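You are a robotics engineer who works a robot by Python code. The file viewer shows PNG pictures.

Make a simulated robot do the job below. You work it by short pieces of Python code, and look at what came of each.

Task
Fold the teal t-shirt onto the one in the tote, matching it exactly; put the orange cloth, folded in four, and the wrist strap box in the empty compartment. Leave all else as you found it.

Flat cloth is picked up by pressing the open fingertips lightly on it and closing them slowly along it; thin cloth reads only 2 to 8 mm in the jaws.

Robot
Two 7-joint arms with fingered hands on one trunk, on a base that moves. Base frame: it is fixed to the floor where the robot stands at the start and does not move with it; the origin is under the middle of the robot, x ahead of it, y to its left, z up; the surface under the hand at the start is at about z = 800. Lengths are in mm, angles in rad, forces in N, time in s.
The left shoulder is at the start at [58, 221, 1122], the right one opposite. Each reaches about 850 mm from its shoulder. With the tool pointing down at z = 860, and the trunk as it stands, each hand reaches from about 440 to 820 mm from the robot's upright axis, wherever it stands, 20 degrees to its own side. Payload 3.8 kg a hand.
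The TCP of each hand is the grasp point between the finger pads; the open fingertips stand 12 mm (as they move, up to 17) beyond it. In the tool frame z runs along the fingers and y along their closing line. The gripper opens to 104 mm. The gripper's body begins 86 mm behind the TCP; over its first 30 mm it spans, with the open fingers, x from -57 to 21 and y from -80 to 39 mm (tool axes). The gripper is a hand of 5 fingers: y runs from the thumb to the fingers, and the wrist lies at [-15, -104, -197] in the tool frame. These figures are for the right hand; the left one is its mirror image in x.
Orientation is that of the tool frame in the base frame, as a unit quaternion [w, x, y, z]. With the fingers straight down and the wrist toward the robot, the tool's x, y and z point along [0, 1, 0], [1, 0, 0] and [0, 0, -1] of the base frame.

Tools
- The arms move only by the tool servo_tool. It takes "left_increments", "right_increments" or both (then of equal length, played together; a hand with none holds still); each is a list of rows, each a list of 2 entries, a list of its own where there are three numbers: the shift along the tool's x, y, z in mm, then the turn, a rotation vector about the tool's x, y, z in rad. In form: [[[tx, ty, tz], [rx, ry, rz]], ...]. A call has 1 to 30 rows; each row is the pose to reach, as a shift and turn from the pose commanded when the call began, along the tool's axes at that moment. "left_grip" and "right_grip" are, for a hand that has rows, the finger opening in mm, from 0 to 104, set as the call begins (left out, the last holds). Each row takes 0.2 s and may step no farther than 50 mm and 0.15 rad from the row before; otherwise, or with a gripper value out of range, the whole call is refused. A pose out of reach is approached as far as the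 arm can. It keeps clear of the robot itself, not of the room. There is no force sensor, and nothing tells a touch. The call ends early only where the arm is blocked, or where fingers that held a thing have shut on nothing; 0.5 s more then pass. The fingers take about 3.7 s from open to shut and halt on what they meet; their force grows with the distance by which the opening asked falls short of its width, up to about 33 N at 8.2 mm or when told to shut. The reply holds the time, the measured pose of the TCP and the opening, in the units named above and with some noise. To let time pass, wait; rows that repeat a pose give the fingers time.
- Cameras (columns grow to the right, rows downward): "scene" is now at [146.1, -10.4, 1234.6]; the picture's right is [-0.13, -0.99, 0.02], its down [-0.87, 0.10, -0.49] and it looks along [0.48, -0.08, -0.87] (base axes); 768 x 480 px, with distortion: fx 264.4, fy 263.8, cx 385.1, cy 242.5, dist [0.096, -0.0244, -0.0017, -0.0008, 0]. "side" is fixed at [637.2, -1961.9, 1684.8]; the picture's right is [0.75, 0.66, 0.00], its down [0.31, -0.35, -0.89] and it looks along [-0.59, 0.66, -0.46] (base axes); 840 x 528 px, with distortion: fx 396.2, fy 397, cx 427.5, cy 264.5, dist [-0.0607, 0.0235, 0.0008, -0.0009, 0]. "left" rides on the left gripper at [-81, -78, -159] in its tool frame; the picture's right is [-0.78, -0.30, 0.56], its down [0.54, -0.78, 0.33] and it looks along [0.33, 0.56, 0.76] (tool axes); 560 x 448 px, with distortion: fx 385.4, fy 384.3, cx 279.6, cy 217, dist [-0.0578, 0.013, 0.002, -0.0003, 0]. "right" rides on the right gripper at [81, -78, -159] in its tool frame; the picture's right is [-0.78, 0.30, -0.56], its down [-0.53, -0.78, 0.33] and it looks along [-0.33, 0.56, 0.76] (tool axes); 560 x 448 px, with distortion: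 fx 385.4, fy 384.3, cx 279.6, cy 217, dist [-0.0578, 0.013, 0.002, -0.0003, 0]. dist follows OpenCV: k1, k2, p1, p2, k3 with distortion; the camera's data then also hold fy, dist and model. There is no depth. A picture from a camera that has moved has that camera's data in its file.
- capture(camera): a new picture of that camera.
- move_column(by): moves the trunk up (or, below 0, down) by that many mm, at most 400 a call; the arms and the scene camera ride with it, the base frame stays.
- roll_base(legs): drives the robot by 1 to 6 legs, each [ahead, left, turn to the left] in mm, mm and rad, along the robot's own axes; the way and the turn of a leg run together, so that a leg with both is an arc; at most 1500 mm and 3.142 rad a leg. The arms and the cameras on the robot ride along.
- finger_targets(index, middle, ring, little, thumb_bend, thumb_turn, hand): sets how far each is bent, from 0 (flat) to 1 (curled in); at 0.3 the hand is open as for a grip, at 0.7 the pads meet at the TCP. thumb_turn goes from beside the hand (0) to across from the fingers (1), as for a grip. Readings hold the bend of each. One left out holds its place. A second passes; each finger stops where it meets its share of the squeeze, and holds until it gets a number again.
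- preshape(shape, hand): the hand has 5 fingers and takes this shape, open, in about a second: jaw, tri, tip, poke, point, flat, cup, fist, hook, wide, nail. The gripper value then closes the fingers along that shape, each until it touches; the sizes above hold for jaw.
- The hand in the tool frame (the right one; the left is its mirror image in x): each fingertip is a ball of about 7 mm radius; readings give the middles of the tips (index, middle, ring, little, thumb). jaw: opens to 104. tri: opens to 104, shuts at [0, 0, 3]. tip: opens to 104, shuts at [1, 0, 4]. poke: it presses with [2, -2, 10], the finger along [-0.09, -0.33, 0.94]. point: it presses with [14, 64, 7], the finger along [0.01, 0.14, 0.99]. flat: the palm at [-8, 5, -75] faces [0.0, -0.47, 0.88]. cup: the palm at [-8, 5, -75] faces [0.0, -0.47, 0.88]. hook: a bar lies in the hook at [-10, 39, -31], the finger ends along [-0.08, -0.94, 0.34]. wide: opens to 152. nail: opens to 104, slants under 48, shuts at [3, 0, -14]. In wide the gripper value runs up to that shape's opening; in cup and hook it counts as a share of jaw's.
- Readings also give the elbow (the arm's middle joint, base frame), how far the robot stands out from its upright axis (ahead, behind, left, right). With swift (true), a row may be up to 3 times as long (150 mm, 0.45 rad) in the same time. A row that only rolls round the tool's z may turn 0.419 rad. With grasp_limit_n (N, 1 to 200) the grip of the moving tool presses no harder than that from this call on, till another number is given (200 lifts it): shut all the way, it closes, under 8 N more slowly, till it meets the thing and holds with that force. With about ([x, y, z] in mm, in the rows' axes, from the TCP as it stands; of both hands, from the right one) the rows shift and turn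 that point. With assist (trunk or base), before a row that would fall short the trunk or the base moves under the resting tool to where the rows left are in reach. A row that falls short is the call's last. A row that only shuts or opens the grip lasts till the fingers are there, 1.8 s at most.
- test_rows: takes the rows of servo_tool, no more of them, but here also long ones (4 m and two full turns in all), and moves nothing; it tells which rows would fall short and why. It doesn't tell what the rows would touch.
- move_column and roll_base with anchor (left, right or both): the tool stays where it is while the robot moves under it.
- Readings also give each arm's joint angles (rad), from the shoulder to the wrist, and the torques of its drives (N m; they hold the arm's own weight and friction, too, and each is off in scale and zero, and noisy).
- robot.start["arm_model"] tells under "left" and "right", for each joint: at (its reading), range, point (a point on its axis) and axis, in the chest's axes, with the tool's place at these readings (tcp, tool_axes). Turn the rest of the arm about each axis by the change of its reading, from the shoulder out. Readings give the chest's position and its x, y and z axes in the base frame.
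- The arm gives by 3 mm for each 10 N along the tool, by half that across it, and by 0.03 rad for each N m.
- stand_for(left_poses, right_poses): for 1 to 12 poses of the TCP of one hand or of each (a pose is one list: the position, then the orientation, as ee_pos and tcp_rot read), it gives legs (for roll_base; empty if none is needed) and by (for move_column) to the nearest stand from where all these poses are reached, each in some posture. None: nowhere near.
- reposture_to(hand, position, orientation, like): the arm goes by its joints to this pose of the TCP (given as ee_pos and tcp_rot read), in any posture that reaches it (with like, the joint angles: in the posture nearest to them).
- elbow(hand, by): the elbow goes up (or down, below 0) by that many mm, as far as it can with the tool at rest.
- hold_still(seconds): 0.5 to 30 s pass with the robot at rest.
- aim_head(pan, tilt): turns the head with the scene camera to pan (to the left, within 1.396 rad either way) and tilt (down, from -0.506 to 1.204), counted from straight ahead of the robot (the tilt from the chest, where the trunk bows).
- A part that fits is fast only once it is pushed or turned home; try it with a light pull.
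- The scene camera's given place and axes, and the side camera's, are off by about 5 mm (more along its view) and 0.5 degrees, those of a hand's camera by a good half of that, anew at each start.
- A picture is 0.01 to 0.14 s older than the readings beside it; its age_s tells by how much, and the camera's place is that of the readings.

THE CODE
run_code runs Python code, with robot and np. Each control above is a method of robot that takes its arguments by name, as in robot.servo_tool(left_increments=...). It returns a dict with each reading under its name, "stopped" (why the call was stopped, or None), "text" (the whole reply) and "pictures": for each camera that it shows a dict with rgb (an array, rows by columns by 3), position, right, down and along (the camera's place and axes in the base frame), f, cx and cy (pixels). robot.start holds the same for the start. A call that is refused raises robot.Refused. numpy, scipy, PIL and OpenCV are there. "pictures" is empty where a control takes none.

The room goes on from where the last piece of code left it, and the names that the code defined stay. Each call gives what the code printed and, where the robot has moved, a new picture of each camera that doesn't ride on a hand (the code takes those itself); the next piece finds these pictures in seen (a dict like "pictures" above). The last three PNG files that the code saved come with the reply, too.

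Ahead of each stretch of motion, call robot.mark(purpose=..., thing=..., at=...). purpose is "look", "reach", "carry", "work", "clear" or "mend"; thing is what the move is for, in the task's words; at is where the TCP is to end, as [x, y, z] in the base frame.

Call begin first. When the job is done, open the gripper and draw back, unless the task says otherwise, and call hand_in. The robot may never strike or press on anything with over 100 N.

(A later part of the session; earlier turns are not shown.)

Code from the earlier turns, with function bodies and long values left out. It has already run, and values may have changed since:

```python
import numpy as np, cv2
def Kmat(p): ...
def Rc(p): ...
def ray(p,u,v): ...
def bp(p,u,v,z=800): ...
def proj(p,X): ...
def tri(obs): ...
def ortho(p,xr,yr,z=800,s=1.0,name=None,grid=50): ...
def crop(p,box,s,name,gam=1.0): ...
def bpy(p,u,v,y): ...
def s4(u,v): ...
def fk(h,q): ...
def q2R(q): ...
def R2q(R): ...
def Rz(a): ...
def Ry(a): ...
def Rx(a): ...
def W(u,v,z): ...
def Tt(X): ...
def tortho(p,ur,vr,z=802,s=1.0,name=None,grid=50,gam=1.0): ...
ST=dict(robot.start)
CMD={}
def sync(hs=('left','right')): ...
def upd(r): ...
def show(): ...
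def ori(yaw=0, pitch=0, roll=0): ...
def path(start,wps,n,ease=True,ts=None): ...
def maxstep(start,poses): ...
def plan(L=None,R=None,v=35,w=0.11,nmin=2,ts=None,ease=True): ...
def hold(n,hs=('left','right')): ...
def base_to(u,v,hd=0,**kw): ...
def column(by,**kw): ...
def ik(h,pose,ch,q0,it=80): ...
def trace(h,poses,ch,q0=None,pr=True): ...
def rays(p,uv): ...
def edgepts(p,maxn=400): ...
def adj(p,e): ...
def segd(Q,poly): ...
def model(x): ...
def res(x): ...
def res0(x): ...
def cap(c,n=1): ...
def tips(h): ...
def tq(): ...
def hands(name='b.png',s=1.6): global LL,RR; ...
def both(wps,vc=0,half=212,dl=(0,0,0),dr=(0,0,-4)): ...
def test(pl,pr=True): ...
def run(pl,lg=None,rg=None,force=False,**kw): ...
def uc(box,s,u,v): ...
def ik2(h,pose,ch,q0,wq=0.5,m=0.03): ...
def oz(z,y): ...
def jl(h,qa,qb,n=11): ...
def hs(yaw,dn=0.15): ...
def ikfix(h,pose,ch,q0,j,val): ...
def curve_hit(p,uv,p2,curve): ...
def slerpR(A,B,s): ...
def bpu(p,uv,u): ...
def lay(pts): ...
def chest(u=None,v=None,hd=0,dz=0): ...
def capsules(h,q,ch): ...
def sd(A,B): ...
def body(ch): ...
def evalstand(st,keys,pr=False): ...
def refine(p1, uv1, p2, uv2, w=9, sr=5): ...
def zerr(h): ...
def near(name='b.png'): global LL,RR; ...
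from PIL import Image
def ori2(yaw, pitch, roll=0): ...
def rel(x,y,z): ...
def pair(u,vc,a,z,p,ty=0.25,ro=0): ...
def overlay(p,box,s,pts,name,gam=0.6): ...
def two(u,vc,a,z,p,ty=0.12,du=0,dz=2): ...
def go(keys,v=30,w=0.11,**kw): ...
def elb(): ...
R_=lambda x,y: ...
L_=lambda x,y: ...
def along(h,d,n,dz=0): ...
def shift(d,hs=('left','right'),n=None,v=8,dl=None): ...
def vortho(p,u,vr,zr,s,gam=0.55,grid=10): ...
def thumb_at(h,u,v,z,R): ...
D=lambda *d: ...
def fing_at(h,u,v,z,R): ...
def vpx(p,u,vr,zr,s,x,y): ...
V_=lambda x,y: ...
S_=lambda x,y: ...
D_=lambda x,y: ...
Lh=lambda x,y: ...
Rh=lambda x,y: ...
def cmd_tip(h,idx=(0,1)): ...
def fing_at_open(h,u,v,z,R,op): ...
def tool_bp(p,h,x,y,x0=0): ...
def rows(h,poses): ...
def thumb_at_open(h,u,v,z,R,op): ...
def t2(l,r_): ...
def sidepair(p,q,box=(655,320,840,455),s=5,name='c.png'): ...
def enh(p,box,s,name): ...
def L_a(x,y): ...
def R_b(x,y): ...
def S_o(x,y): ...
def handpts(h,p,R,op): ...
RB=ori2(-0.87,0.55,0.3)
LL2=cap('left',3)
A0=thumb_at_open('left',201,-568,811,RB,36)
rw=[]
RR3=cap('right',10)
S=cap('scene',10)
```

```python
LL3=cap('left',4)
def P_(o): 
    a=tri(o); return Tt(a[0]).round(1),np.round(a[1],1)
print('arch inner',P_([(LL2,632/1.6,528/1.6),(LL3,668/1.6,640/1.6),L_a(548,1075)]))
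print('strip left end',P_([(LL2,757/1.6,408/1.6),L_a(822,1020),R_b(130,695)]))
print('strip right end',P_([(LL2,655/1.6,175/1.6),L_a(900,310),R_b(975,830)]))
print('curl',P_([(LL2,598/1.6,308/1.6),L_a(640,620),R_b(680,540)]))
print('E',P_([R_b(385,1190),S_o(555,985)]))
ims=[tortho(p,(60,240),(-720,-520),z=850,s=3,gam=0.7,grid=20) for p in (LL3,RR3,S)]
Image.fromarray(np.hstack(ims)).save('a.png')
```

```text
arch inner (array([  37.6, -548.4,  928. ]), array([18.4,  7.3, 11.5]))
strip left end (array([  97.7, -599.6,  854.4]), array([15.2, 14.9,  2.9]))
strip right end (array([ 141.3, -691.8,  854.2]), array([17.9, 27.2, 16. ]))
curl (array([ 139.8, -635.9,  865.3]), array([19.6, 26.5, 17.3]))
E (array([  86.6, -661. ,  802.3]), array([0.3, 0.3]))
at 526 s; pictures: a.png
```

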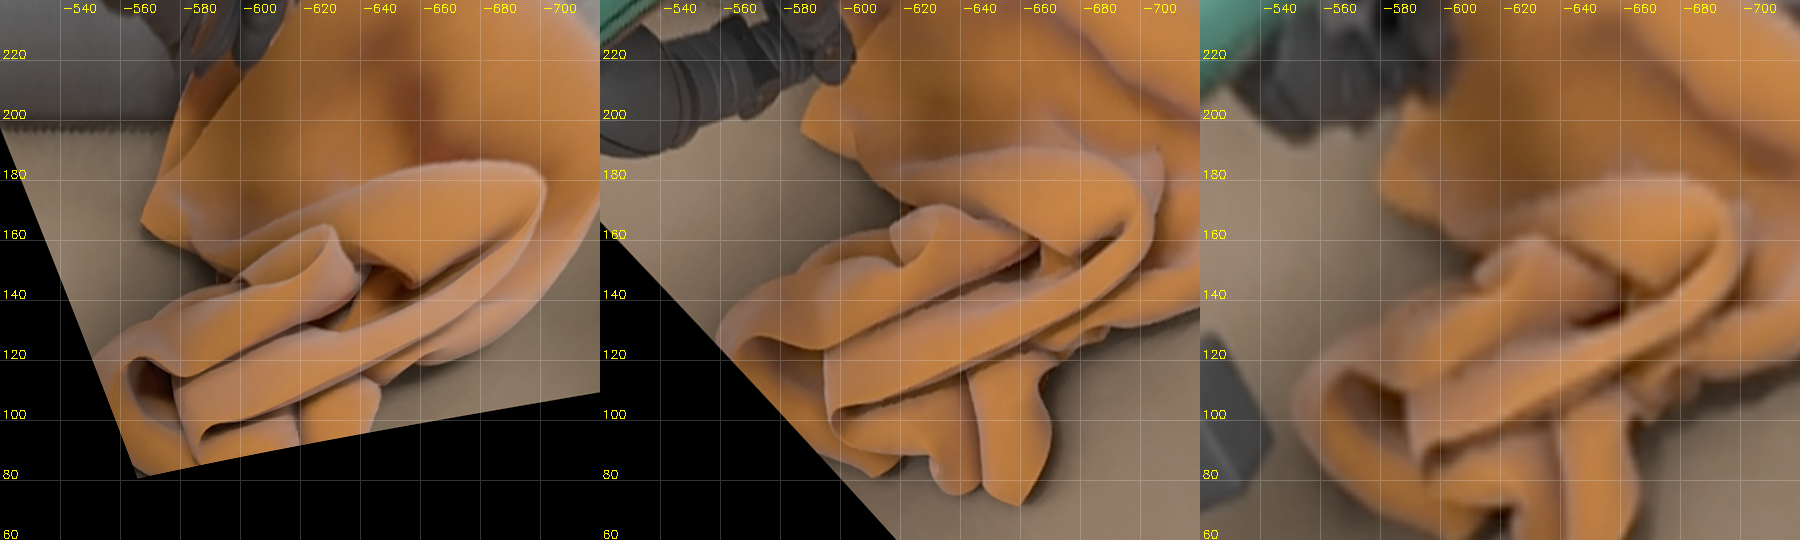

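```python
robot.mark(purpose="reach",thing="orange cloth",at=[float(x) for x in W(168,-682,842)])
Rr=ori2(0.2,0.1)
pl=plan(L=[(W(180,-530,905),ori2(-0.7,0.5,0.1)),(W(150,-440,950),ori2(-0.6,0.45,-0.1))],R=[(W(160,-690,915),ori2(0.18,0.12)),(W(167,-682,872),Rr)],v=22)
r=run(pl,lg=60,rg=60); show(); elb()
RR=cap('right',3); 
im=Image.fromarray((255*(RR['rgb']/255.)**0.65).astype(np.uint8)).resize((1400,1120),Image.BICUBIC)
from PIL import ImageDraw
dr=ImageDraw.Draw(im)
R_=q2R(ST['right_tcp_rot']); P0=np.array(ST['right_ee_pos'])
for t in ST['right_fingertips']:
    for dz,c in((0,'white'),(-30,'cyan')):
        q=proj(RR,(P0+R_@np.array(t)+np.array([0,0,dz]))[None])[0]*2.5; dr.ellipse([q[0]-5,q[1]-5,q[0]+5,q[1]+5],outline=c,width=2)
im.save('a.png')
```

```text
left T [ 149.5 -439.5  951.1] err [-0.5  0.5  1.1] rot err 0.002 open 61.4 q [ 1.31  1.29 -1.05  2.07  1.34 -0.59  0.27]
right T [ 166.7 -682.3  872.4] err [-0.3 -0.3  0.4] rot err 0.002 open 60.3 q [ 1.41  0.71 -1.21  1.91  0.74 -1.31  0.95]
base [-416.6 -609.8] -0.003 t 528.3 trunk [-167.0, 289.0]
elbows [-243. -116. 1046.] [ -117. -1001.  1004.]
at 528 s; pictures: scene, side, a.png
```

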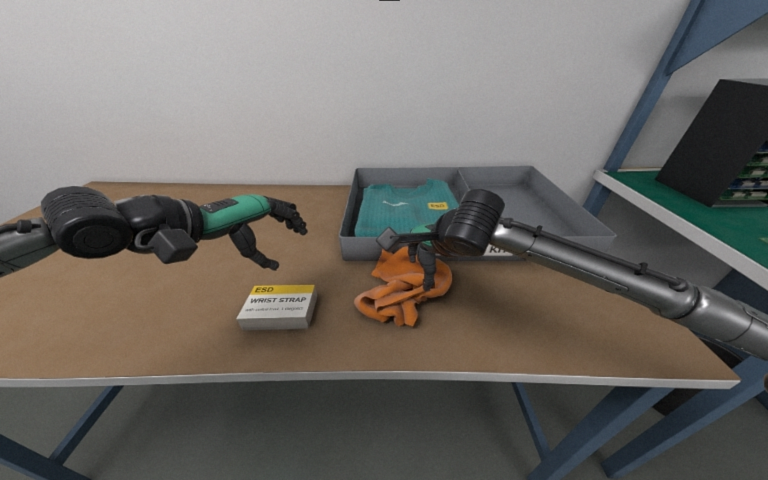

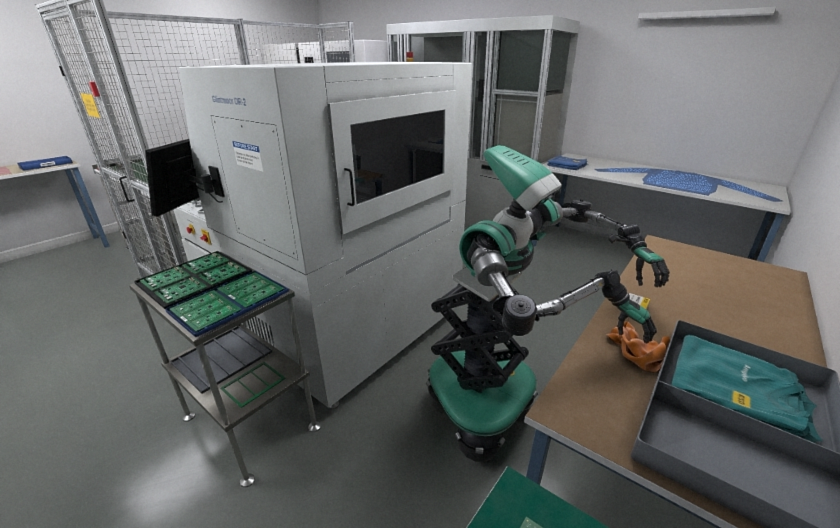

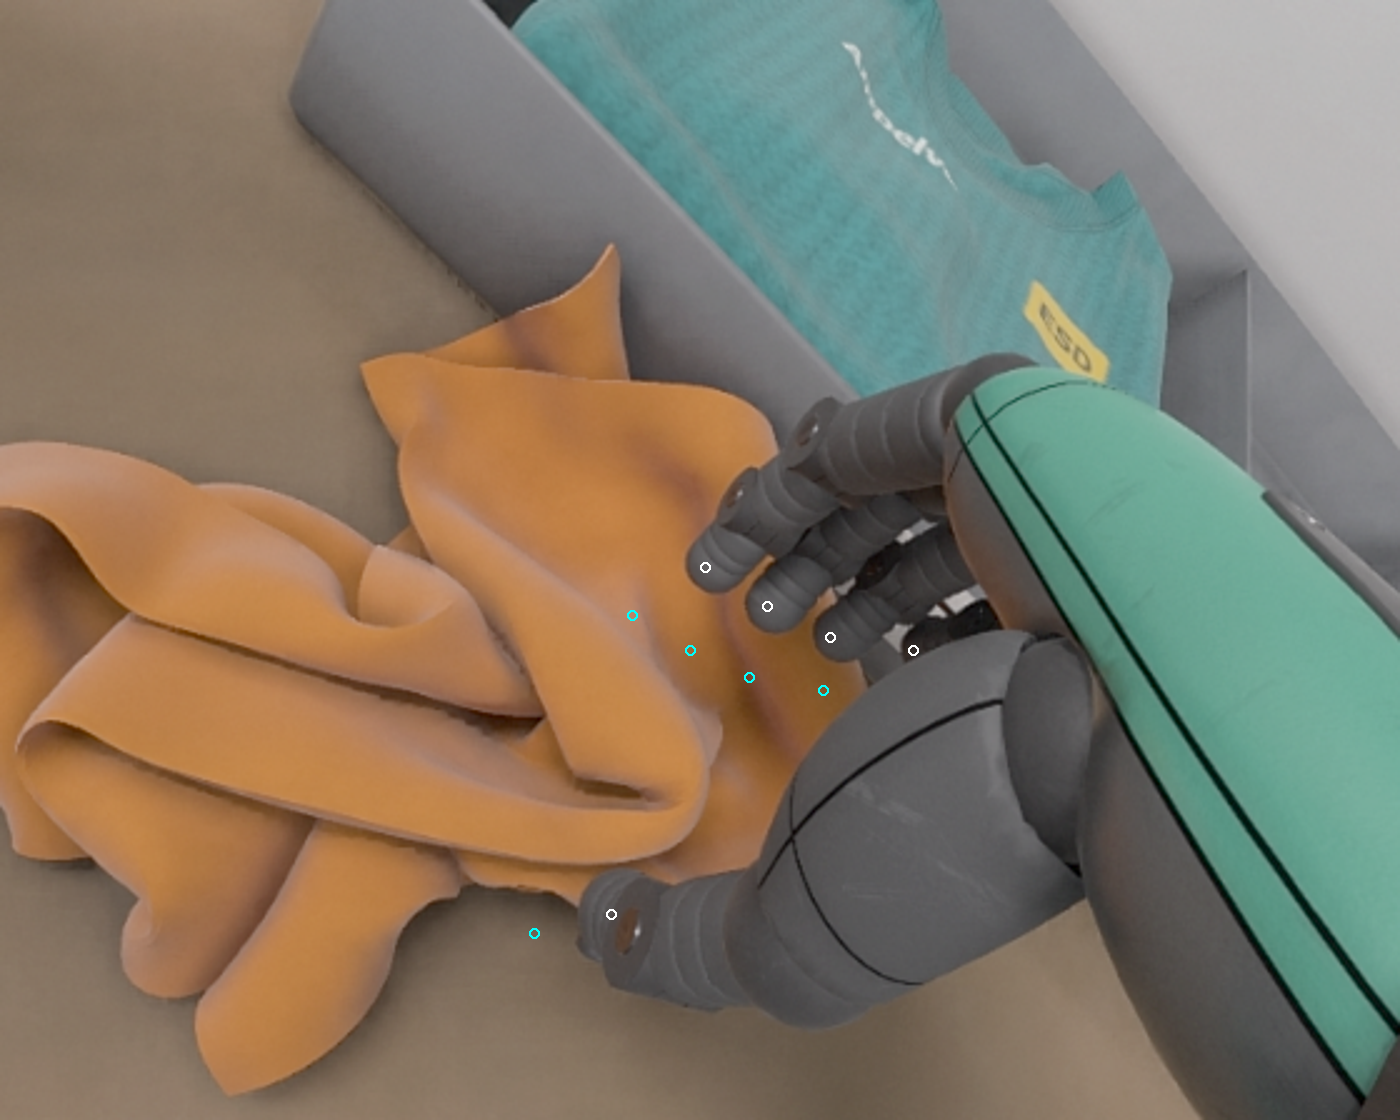

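```python
pl=plan(R=[(W(169,-682,837),Rr)],v=12); pl['right']+=[pl['right'][-1]]*2
r=run(pl)
r=run(hold(13,('right',)),rg=0,grasp_limit_n=18); print(ST['right_opening'])
robot.mark(purpose="carry",thing="orange cloth",at=[float(x) for x in W(150,-680,1290)])
r=run(plan(R=[(W(160,-682,930),ori2(0.25,0.25))],v=22)); show(); print(r['stopped'])
hands('b.png')
```

```text
0.0
left T [ 149.8 -439.8  950.6] err [-0.2  0.2  0.6] rot err 0.002 open 61.4 q [ 1.31  1.29 -1.05  2.07  1.34 -0.59  0.27]
right T [ 159.4 -682.3  930.8] err [-0.6 -0.3  0.8] rot err 0.005 open 0.0 q [ 1.45  0.78 -1.16  2.05  0.71 -1.28  0.96]
base [-416.6 -609.8] -0.003 t 536.4 trunk [-167.0, 289.0]
None
at 537 s; pictures: scene, side, b.png
```

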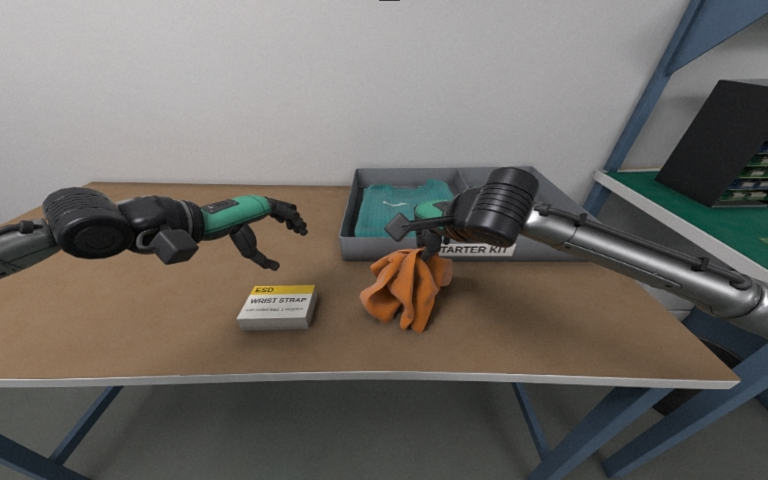

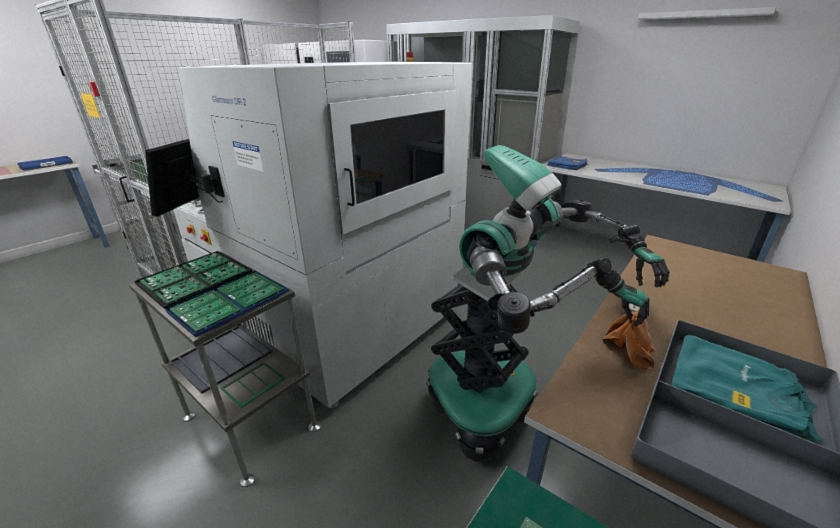

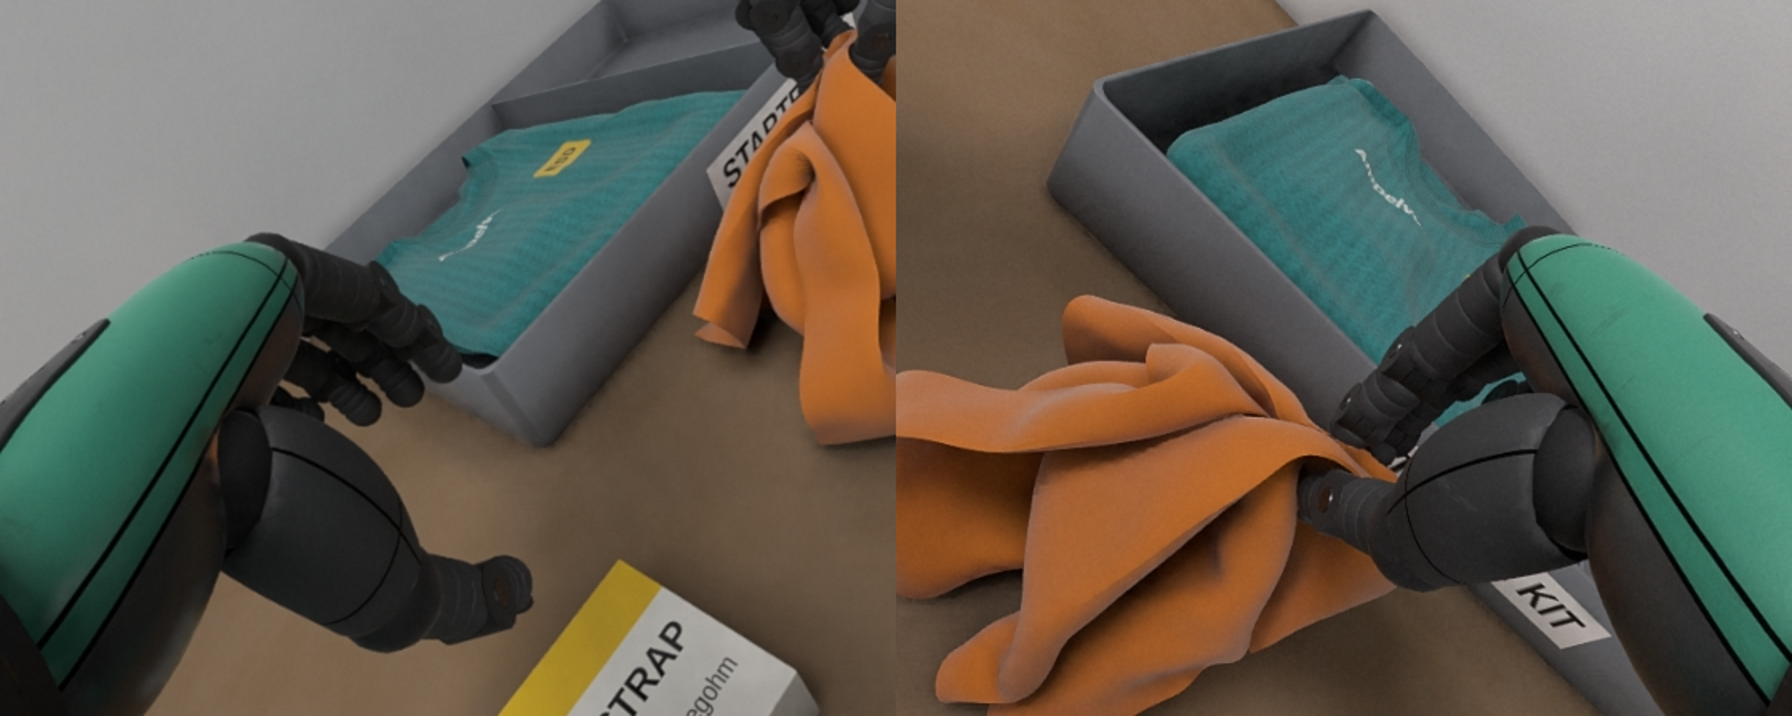

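```python
Lw=(W(150,-470,985),ori2(0,0.45,-1.3)); Rt=(W(160,-690,1240),ori2(0.35,0.7))
pl=plan(L=[Lw],R=[Rt],v=32,w=0.1)
print(len(pl['left'])); r=run(pl); show(); elb()
robot.hold_still(seconds=1.0)
S=cap('scene',4); crop(S,(280,60,520,340),4,'a.png',0.75); hands('b.png')
SD=cap('side',4); crop(SD,(560,200,720,390),6,'c.png',0.7)
```

```text
17
left T [ 149.6 -469.3  985.1] err [-0.4  0.7  0.1] rot err 0.006 open 61.4 q [ 0.54  1.17 -0.47  2.23  0.28 -0.42  2.23]
right T [ 159.  -689.7 1240.8] err [-1.   0.3  0.8] rot err 0.001 open 0.0 q [ 1.83  0.74 -0.86  1.94  0.92 -1.29  0.75]
base [-416.6 -609.7] -0.003 t 540.6 trunk [-167.0, 289.0]
elbows [-280. -126.  971.] [ -115. -1013.  1113.]
at 542 s; pictures: scene, side, a.png, b.png, c.png
```

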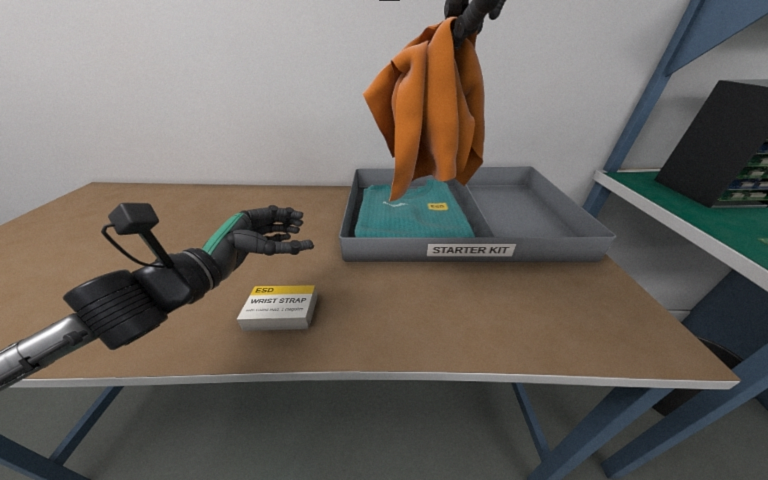

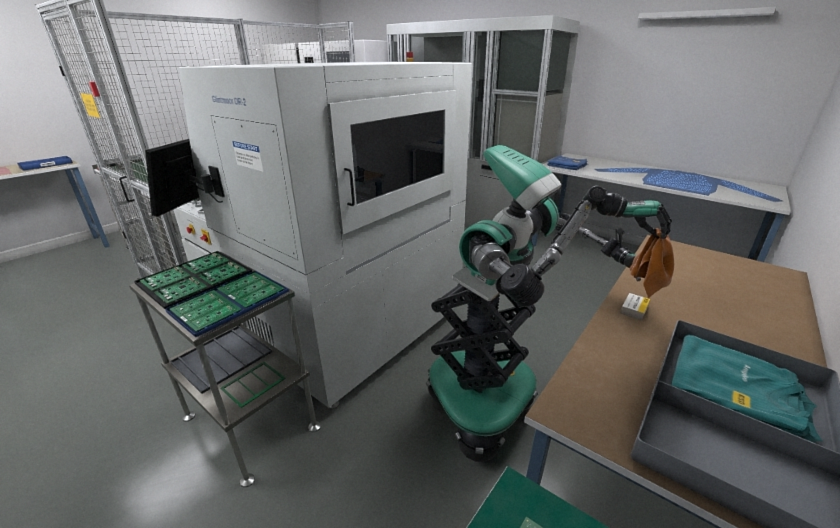

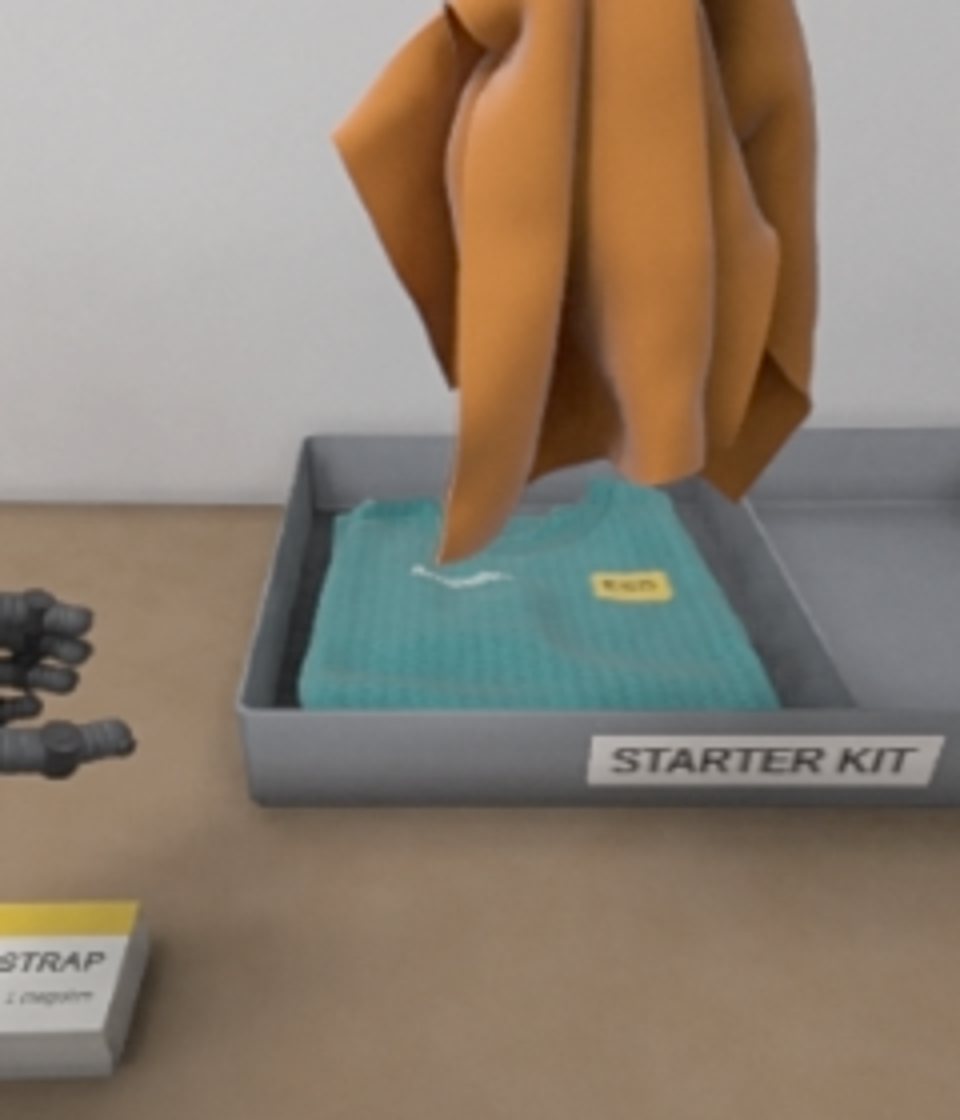

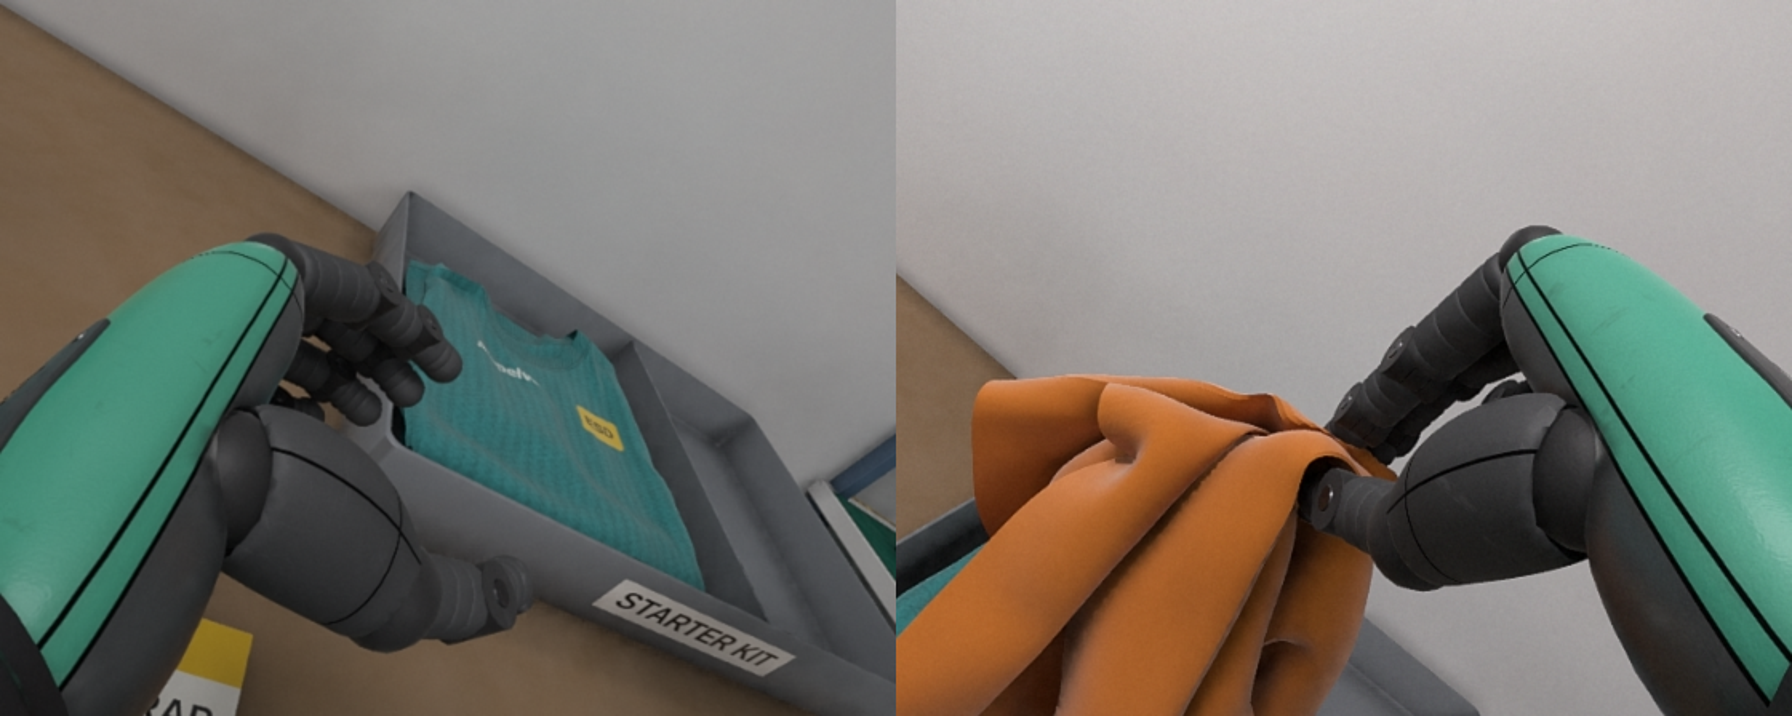

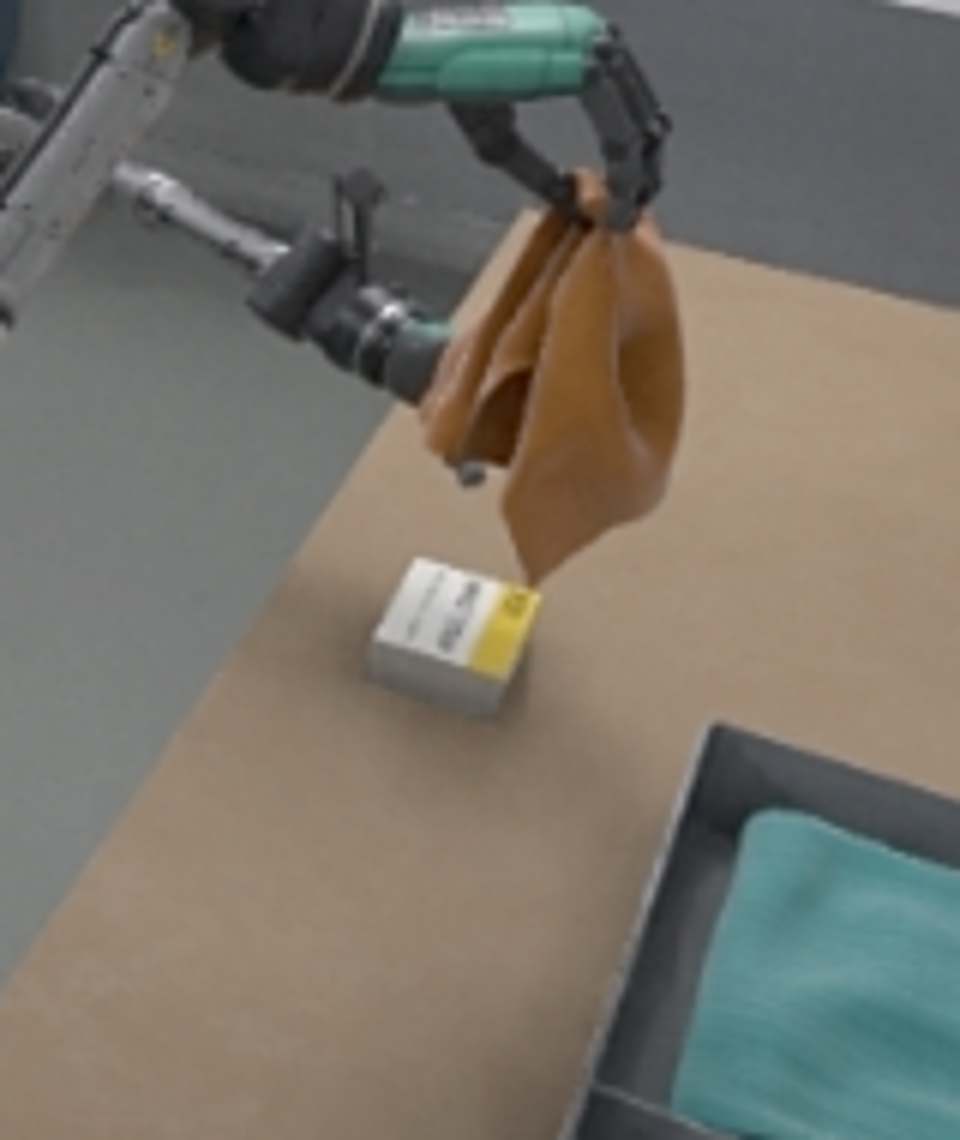

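```python
S=cap('scene',8); SD=cap('side',8)
crop(S,(350,5,500,215),6,'a.png',0.7); crop(SD,(620,215,690,305),13,'c.png',0.6)
a=tri([(S,464.5,185),(SD,560+530/6,200+588/6)]); print('P3',Tt(a[0]).round(1),np.round(a[1],1))
def onu(p,x,y,u):
    c=Tt(p['position']); d=Tt(np.array(p['position'])+ray(p,x,y))-c; return c+d*(u-c[0])/d[0]
H=Tt(ST['right_ee_pos'])
for nm,(x,y) in dict(P1=(390.5,201),P2=(393,157),mid=(443,181),B=(363,94)).items():
    for u in (60,90,120,150,180,210):
        X=onu(S,x,y,u); q=proj(SD,W(*X)[None])[0]; print(nm,X.round(0),'dist',np.linalg.norm(X-H).round(0),'side',((q-[620,215])*13).round(0))
```

```text
P3 [ 180.9 -737.9 1049.3] [2. 2.]
P1 [  60. -617. 1082.] dist 201.0 side [ -5. 621.]
P1 [  90. -617. 1066.] dist 201.0 side [101. 709.]
P1 [ 120. -618. 1051.] dist 207.0 side [209. 798.]
P1 [ 150. -618. 1035.] dist 218.0 side [318. 889.]
P1 [ 180. -618. 1020.] dist 233.0 side [428. 980.]
P1 [ 210. -619. 1004.] dist 252.0 side [ 539. 1072.]
P2 [  60. -619. 1135.] dist 161.0 side [ 39. 439.]
P2 [  90. -620. 1125.] dist 152.0 side [153. 509.]
P2 [ 120. -621. 1115.] dist 149.0 side [269. 579.]
P2 [ 150. -621. 1104.] dist 153.0 side [386. 651.]
P2 [ 180. -622. 1094.] dist 163.0 side [505. 724.]
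P2 [ 210. -622. 1084.] dist 178.0 side [627. 798.]
mid [  60. -677. 1107.] dist 167.0 side [-46. 619.]
mid [  90. -683. 1094.] dist 162.0 side [ 61. 711.]
mid [ 120. -690. 1081.] dist 164.0 side [170. 805.]
mid [ 150. -697. 1068.] dist 173.0 side [281. 901.]
mid [ 180. -703. 1055.] dist 187.0 side [ 395. 1000.]
mid [ 210. -710. 1042.] dist 206.0 side [ 511. 1100.]
B [  60. -590. 1193.] dist 148.0 side [120. 192.]
B [  90. -588. 1189.] dist 133.0 side [244. 234.]
B [ 120. -586. 1185.] dist 125.0 side [370. 276.]
B [ 150. -583. 1181.] dist 123.0 side [498. 319.]
B [ 180. -581. 1176.] dist 128.0 side [628. 363.]
B [ 210. -578. 1172.] dist 140.0 side [760. 407.]
at 542 s; pictures: a.png, c.png
```

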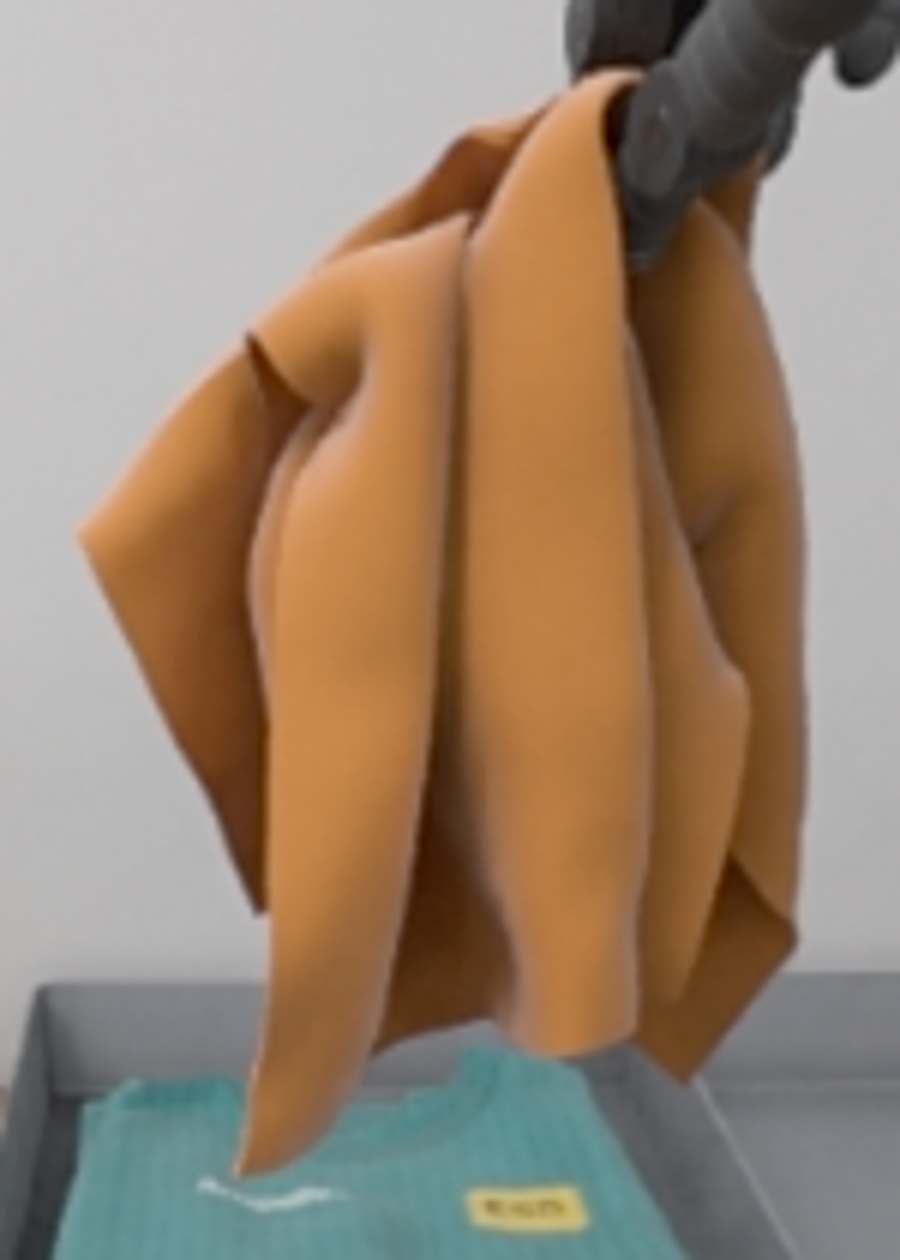

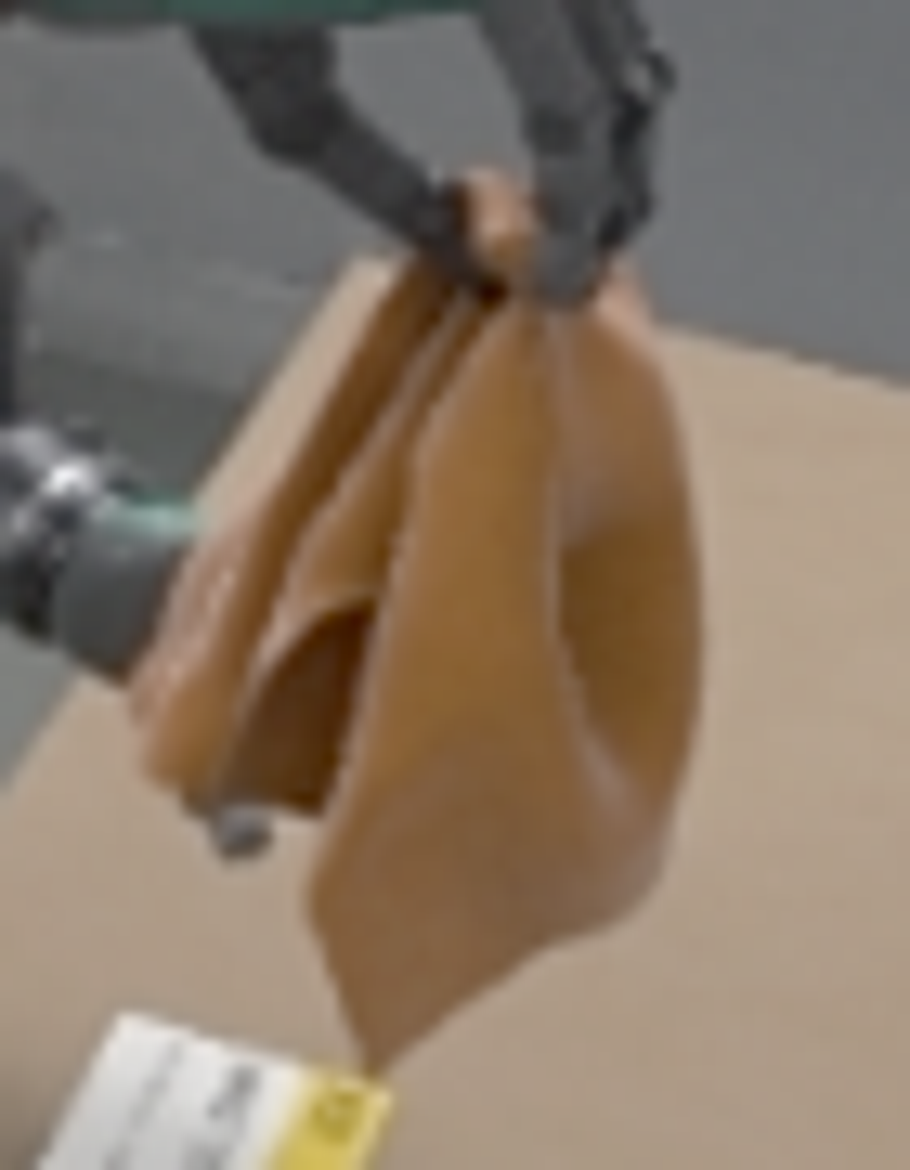

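```python
robot.mark(purpose="reach",thing="orange cloth",at=[float(x) for x in W(175,-617,1078)])
Lw=(W(160,-535,1068),ori2(0,0.3,-1.65)); Rt=(W(230,-690,1240),ori2(0.35,0.7))
pl=plan(L=[Lw],R=[Rt],v=16,w=0.1)
print(len(pl['left'])); r=run(pl); show(); elb()
robot.hold_still(seconds=0.6)
S=cap('scene',4); crop(S,(300,5,500,215),5,'a.png',0.7); LL=cap('left',4); crop(LL,(0,0,560,448),2.6,'b.png',0.6)
SD=cap('side',6); crop(SD,(630,215,710,315),11,'c.png',0.6)
```

```text
9
left T [ 160.  -534.7 1068.4] err [0.  0.3 0.4] rot err 0.003 open 61.4 q [ 0.78  0.94 -0.56  2.15  0.52 -0.37  2.24]
right T [ 229.7 -690.4 1240.1] err [-0.3 -0.4  0.1] rot err 0.003 open 0.0 q [ 1.83  0.64 -0.89  1.69  0.88 -1.16  0.62]
base [-416.6 -609.7] -0.003 t 544.5 trunk [-167.0, 289.0]
elbows [-225. -163.  939.] [ -96. -986. 1111.]
at 546 s; pictures: scene, side, a.png, b.png, c.png
```

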